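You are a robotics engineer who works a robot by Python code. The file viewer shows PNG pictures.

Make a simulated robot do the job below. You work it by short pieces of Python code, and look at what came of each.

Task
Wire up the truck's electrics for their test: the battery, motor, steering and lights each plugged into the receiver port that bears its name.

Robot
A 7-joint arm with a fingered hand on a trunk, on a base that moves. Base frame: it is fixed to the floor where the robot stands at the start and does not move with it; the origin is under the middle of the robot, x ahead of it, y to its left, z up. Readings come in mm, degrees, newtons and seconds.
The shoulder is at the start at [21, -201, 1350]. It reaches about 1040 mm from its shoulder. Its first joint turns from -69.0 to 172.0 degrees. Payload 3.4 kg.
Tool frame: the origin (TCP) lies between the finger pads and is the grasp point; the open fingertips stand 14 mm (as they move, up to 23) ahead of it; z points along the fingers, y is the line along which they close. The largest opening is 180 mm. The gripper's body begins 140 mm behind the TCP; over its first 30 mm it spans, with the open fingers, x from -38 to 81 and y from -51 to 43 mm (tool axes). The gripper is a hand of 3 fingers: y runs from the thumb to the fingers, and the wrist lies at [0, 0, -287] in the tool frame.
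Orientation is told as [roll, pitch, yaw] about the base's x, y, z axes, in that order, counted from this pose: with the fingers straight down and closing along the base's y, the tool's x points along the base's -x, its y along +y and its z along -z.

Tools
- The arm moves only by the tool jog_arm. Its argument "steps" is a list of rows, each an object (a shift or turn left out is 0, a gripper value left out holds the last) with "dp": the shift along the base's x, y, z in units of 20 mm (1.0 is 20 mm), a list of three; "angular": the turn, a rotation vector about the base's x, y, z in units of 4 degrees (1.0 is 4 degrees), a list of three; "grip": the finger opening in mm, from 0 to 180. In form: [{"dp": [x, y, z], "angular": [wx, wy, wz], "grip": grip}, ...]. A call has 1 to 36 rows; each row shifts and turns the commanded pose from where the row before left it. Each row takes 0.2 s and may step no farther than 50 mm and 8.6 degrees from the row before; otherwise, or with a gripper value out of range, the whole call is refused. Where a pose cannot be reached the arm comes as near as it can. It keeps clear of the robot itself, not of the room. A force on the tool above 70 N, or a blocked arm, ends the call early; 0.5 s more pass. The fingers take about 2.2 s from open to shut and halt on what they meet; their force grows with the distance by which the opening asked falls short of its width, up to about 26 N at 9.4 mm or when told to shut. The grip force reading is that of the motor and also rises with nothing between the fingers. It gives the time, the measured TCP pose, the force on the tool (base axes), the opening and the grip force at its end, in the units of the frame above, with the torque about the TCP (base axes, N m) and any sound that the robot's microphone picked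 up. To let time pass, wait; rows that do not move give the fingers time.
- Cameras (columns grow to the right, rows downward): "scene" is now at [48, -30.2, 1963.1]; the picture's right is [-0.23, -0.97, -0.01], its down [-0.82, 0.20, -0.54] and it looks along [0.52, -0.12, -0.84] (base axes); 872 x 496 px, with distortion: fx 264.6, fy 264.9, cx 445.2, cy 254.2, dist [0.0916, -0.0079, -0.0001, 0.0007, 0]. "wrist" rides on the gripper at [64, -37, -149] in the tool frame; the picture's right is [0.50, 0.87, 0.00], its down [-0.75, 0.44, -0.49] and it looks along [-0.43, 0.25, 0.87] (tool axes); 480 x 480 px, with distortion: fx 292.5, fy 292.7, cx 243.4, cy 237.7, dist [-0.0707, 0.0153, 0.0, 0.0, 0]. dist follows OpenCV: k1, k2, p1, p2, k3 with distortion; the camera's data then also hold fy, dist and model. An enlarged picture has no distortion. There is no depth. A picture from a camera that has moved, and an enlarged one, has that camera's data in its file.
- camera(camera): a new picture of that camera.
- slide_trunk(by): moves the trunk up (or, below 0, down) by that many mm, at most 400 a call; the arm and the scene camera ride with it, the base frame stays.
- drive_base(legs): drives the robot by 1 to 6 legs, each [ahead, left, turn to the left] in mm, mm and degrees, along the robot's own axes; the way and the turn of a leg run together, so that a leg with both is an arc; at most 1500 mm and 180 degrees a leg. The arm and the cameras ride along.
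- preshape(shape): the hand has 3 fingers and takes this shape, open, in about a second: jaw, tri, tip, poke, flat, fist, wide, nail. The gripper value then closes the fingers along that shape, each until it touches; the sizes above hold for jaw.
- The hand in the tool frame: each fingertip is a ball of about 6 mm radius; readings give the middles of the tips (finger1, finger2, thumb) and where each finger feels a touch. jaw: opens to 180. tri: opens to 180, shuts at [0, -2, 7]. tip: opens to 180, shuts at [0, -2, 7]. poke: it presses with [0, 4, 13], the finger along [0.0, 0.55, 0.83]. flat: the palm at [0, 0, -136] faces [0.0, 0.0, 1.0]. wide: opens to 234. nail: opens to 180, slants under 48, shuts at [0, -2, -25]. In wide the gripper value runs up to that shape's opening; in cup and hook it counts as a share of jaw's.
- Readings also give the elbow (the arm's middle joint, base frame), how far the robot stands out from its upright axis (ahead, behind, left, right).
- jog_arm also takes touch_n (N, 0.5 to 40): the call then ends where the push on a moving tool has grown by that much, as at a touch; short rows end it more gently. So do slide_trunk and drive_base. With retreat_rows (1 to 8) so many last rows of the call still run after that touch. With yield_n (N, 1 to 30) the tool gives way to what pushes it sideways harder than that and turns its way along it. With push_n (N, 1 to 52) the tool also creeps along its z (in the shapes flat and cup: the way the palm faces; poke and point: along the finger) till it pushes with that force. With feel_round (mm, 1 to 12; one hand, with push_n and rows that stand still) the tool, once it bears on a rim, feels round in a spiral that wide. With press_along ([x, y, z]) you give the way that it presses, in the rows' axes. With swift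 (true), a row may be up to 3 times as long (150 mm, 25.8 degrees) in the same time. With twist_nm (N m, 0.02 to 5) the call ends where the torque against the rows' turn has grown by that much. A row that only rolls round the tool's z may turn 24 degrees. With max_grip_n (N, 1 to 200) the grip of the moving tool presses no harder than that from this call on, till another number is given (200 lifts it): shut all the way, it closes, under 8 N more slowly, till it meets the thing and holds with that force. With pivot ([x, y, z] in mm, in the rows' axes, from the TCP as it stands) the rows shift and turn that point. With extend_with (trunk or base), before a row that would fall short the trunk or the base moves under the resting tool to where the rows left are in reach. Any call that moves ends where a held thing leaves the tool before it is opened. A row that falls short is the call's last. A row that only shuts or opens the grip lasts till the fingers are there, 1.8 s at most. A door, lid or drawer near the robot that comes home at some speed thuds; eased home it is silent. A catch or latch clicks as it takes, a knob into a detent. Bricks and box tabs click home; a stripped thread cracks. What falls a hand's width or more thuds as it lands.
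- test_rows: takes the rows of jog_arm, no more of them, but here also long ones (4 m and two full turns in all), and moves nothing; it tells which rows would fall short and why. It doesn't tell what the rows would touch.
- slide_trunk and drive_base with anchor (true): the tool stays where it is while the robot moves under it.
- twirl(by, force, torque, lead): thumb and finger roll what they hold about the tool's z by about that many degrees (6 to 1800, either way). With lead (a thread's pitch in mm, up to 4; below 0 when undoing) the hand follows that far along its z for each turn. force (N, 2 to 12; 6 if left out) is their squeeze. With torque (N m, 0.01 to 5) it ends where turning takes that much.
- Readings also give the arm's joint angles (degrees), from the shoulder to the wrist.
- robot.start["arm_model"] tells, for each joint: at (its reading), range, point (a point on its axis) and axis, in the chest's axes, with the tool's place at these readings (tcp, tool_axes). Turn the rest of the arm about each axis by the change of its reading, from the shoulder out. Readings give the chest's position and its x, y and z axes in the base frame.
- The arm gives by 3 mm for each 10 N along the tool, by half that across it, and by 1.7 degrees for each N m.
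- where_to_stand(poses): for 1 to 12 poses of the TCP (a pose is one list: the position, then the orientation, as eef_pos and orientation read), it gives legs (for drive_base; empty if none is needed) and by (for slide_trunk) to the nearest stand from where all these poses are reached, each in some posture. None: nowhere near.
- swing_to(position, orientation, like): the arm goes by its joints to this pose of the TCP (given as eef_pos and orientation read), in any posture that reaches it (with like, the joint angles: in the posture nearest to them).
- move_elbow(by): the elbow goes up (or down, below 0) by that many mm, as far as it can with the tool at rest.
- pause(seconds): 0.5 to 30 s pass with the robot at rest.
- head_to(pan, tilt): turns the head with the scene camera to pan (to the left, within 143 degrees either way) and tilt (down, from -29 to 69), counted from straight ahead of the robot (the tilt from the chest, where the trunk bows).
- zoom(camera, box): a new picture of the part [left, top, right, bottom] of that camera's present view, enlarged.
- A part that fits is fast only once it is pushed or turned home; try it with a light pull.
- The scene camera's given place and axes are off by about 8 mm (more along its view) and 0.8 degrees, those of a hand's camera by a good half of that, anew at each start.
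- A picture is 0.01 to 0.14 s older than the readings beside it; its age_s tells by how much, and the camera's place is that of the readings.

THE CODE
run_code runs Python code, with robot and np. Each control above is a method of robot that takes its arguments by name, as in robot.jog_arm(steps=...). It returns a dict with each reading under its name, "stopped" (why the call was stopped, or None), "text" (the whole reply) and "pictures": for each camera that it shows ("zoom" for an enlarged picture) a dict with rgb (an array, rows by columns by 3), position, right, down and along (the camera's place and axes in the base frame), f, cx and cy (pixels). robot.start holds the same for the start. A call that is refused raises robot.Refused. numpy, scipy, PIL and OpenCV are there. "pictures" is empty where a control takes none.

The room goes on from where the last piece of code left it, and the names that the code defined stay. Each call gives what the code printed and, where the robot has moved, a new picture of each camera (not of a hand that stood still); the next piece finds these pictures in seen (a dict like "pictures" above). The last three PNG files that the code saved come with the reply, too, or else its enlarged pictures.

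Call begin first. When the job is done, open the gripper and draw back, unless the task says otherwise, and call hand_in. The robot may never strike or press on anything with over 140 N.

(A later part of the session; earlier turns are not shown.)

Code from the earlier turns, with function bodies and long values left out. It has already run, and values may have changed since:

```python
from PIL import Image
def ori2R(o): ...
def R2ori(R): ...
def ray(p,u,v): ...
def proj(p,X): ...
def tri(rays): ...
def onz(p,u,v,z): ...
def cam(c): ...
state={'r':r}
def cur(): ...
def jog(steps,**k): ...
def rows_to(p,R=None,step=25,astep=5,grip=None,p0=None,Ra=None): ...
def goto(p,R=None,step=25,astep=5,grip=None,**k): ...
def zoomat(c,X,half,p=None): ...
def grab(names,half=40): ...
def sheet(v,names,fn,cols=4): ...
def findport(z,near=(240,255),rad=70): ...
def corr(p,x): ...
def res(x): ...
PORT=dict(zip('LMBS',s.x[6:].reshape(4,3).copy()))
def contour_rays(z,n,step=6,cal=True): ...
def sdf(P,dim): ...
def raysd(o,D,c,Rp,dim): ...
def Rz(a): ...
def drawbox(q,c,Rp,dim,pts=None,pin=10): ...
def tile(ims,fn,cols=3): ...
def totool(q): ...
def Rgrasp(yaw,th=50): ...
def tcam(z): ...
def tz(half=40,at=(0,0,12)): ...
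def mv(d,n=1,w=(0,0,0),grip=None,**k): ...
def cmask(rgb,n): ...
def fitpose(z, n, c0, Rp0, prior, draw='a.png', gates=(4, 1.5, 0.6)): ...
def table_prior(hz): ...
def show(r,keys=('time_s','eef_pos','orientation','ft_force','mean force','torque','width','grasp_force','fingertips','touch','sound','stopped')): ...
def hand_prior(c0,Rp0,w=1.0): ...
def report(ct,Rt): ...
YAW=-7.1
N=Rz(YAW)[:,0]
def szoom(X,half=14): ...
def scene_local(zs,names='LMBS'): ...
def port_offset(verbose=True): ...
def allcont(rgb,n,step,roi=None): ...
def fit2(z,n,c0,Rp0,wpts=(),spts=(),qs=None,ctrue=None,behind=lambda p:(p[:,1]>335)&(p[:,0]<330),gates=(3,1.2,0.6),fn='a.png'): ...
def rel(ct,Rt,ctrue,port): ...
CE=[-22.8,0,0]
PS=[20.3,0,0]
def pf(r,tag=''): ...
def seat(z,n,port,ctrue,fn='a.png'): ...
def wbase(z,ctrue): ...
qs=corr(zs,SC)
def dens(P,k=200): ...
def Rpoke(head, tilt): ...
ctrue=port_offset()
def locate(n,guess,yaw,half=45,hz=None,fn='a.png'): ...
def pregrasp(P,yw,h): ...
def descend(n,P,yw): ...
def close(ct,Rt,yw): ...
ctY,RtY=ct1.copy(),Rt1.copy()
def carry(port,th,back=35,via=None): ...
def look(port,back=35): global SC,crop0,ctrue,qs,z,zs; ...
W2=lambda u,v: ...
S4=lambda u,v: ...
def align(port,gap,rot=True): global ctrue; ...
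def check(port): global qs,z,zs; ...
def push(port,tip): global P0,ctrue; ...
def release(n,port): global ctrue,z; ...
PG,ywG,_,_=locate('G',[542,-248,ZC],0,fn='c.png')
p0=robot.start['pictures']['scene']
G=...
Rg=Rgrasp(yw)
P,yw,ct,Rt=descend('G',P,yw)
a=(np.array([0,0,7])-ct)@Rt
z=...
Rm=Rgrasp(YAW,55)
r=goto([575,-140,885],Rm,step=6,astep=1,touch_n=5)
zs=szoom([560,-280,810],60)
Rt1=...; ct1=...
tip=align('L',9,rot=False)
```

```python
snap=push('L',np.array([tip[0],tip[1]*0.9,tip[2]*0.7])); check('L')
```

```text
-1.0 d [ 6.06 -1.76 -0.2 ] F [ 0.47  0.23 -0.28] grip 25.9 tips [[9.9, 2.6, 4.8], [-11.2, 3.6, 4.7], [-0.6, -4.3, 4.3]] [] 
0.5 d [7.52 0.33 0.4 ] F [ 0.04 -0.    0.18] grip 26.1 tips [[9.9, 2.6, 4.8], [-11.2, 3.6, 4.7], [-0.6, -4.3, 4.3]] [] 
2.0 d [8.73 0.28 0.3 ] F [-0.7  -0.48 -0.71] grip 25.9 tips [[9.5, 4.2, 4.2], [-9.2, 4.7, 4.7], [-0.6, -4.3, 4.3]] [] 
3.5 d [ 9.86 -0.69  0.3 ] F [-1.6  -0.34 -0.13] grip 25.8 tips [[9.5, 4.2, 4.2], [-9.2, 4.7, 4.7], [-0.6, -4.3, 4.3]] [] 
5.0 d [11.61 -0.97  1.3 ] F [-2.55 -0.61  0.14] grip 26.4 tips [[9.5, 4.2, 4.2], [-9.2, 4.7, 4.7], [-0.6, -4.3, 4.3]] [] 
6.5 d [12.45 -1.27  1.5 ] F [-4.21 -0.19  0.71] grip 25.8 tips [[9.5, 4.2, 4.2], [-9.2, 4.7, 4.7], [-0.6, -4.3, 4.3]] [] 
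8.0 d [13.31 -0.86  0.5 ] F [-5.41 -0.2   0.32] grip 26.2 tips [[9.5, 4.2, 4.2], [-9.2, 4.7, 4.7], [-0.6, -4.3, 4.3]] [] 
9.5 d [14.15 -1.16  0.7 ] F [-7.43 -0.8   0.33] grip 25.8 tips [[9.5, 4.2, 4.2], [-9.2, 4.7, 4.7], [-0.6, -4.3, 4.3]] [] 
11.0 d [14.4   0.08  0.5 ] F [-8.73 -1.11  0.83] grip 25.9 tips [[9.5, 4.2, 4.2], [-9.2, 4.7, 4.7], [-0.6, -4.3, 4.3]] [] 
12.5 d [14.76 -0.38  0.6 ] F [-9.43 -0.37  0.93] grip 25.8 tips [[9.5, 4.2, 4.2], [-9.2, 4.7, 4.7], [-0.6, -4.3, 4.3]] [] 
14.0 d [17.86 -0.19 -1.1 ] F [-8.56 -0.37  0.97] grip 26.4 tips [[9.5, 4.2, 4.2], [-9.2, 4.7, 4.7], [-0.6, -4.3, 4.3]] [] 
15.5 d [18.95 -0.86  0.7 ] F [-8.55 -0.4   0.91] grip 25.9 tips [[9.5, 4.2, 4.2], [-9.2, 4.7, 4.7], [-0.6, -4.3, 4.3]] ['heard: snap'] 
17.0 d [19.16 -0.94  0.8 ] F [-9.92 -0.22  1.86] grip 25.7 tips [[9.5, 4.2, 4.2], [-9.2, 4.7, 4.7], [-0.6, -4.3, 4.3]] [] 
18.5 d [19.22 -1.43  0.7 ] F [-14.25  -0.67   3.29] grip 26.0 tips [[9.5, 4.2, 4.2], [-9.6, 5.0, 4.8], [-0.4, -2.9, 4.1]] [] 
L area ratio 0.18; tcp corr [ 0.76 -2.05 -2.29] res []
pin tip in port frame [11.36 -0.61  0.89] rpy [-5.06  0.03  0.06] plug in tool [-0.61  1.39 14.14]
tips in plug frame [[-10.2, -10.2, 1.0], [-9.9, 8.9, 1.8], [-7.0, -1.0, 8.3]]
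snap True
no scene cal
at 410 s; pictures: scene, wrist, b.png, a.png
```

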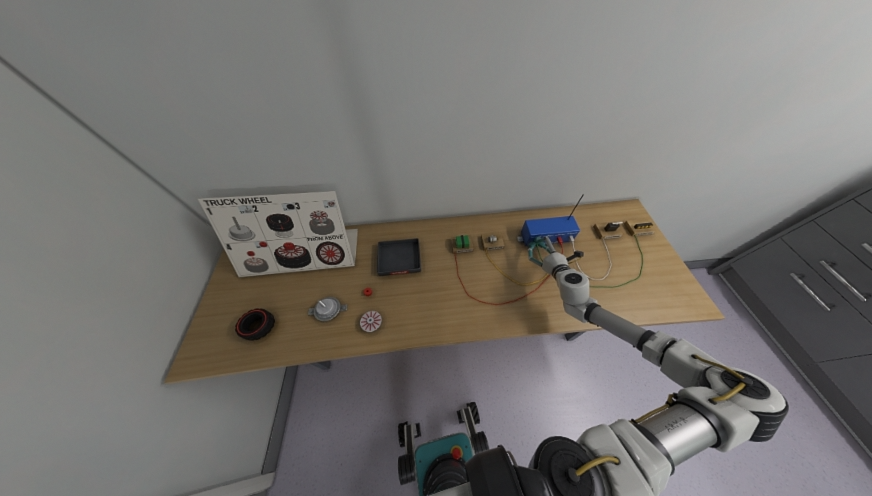

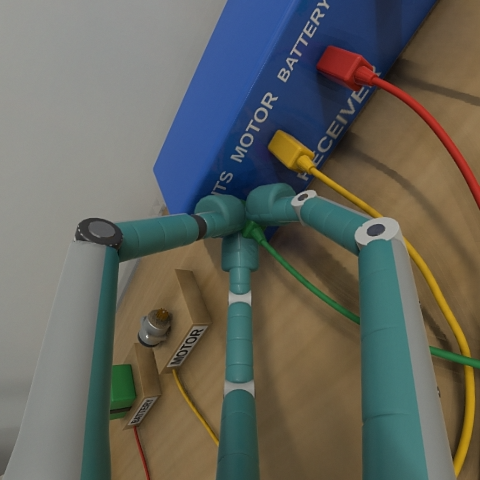

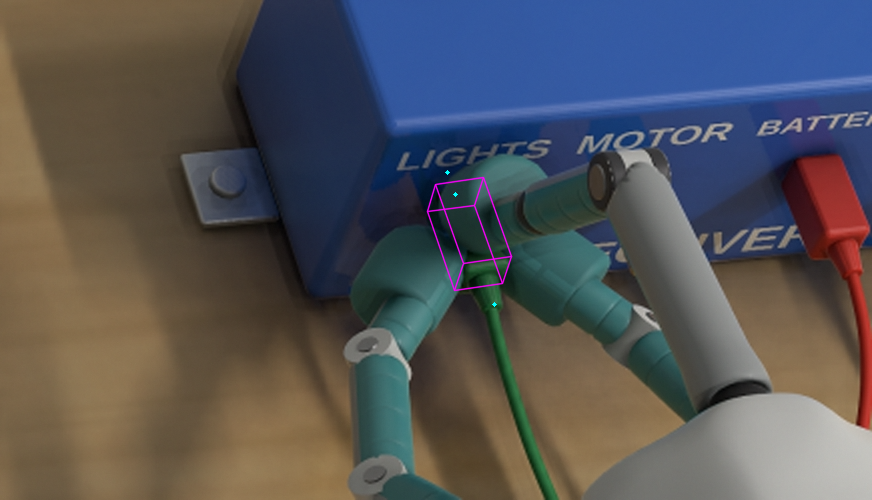

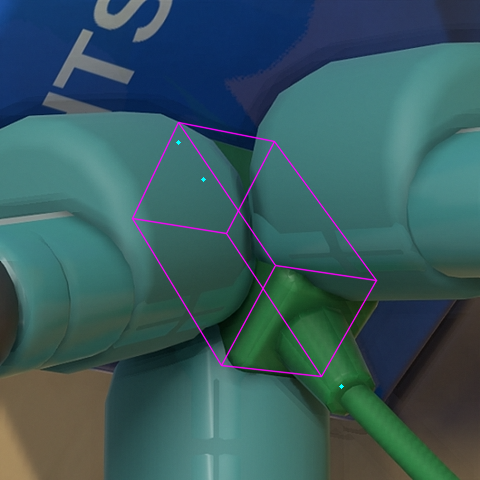

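```python
release('G','L')
r=goto([620,-170,965],Rgrasp(YAW,40),grip=140,step=15,astep=3)
Rv=Rgrasp(YAW,12)
t=robot.test_rows(steps=rows_to([672,-175,960],Rv,step=12,astep=3))['text']; print(t)
if 'every row' in t:
    r=goto([672,-175,960],Rv,step=12,astep=3,touch_n=4); state['r']=robot.pause(seconds=0.5); show(state['r'],('eef_pos','joint angles','stopped'))
    p=cam('wrist'); ims=[zoomat('wrist',PORT[n]-10*N,32,p)['rgb'] for n in 'LMBS']; tile(ims,'b.png',cols=4)
```

```text
-11.3 -10.7 -6.6 -4.7 -3.5 -1.2 1.3  d [18.95 -0.86  0.1 ] F [ 1.15 -0.84  1.22] grip 25.9 tips [[8.2, 3.5, 5.2], [-9.1, 4.1, 5.2], [-0.5, -4.4, 4.0]] [] 
 d [18.93 -0.67 -0.1 ] F [-0.18 -0.01  0.28] grip 0.1 tips [[15.7, 7.6, 7.5], [-15.8, 8.9, 7.6], [1.2, -18.4, 7.6]] [] 
L area ratio 0.11; tcp corr [ 0.76 -2.05 -2.29] res []
fit rms 0.021 n 4
G L body front in port frame [ 1.1 -0.  -0. ] rpy [1.33 0.87 0.35]
{'eef_pos': [681.0, -151.2, 878.0], 'ft_force': [-0.1, 0.1, -1.6], 'stopped': None}
{'eef_pos': [657.0, -147.5, 922.3], 'ft_force': [0.9, -0.2, -0.3], 'stopped': None}
every row is in reach
fingertips at the last pose, as now bent (base frame): [[629.0, -236.0, 944.0], [645.0, -106.0, 942.0], [748.0, -184.0, 967.0]]
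{'eef_pos': [672.4, -175.3, 959.1], 'joint angles': [99.0, 64.5, -74.0, 81.5, 82.5, -96.1, -156.7], 'stopped': None}
at 431 s; pictures: scene, wrist, a.png, b.png
```

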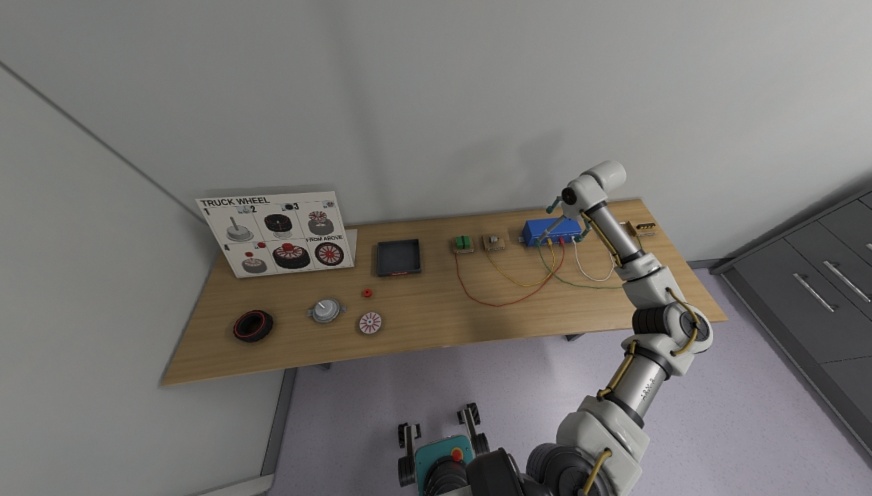

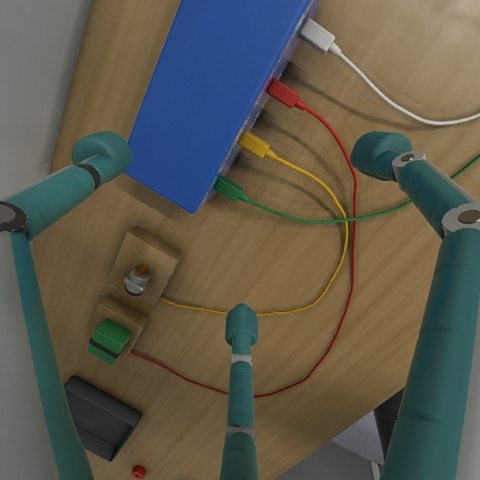

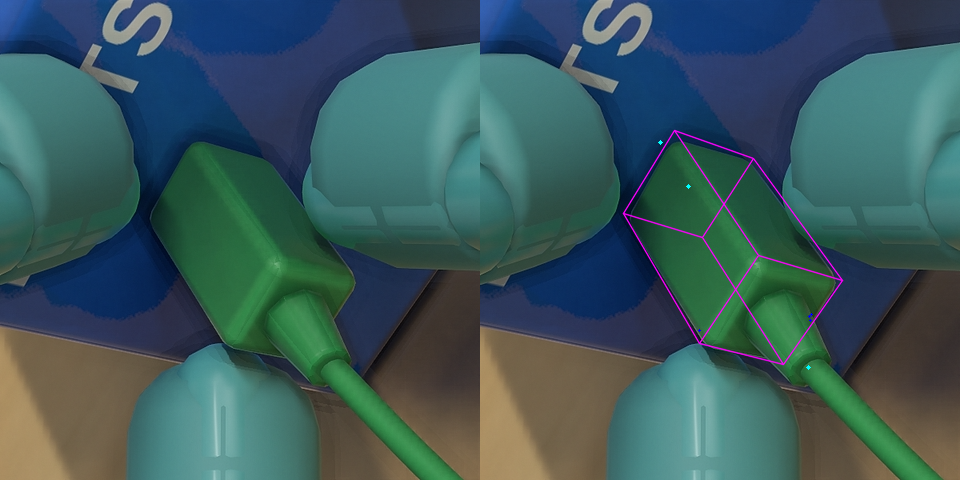

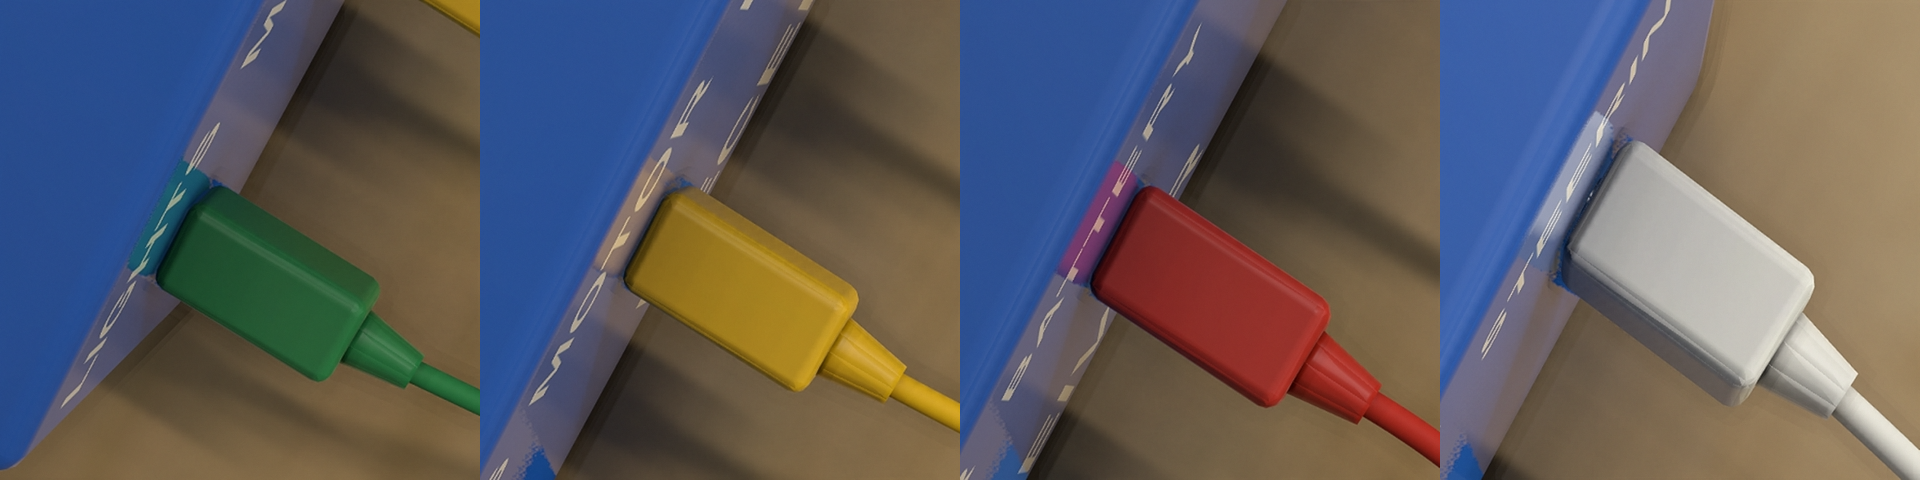

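```python
r=goto([560,-190,1030],Rgrasp(YAW,25),step=20,astep=3,grip=180)
r=goto([430,-330,1120],Rgrasp(-30,20),step=25,astep=4)
r=robot.pause(seconds=6); state['r']=r; print(r['text'][:200], 'heard' in r['text'])
zs=szoom([600,-240,810],66); Image.fromarray(zs['rgb']).save('a.png')
zs=szoom([700,-230,840],18); Image.fromarray(zs['rgb']).save('b.png')
```

```text
time_s: 441.7
eef_pos: [429.2, -328.4, 1120.4]
orientation: [-20.0, -0.2, 60.2]
ft_force: [0.2, -0.8, 0.2]
mean force: [0.1, 0.07, 0.03]
torque: [-0.02, 0.0, 0.0]
width: 180.0
grasp_force: 0.0
shape:  False
at 442 s; pictures: scene, wrist, a.png, b.png
```

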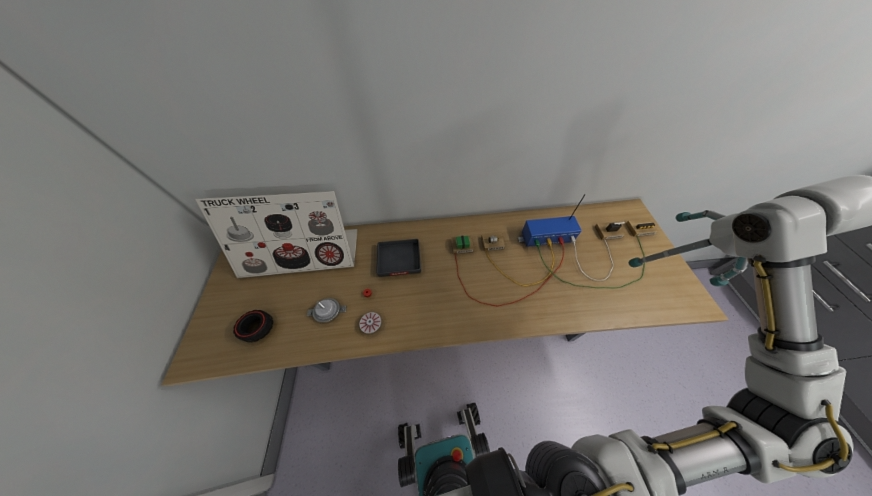

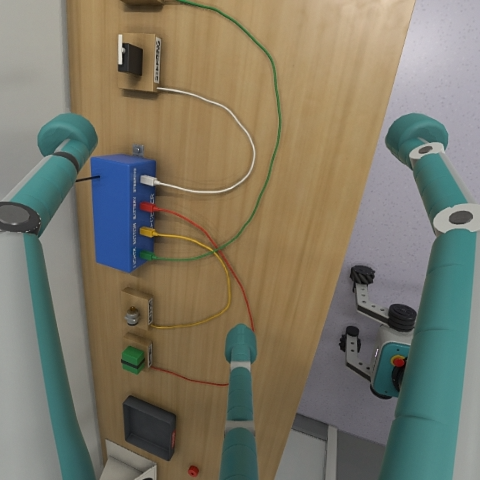

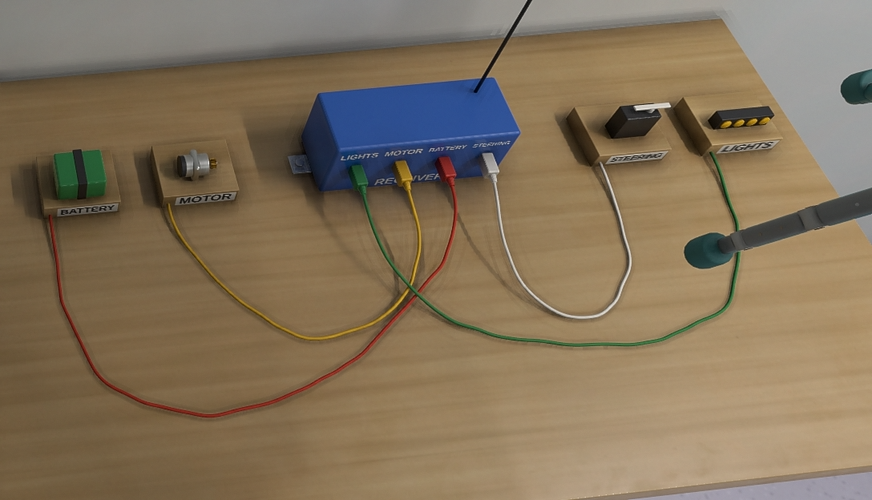

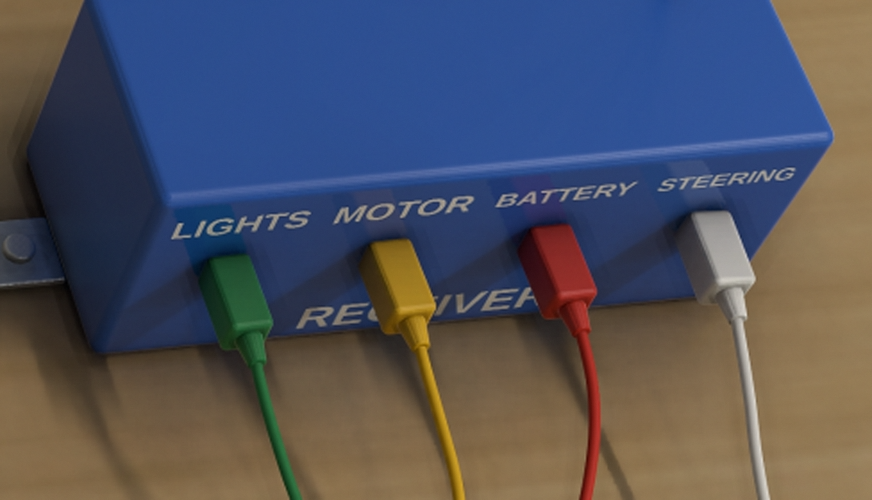

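Request:
hand_in()

```text
Handed in.
```

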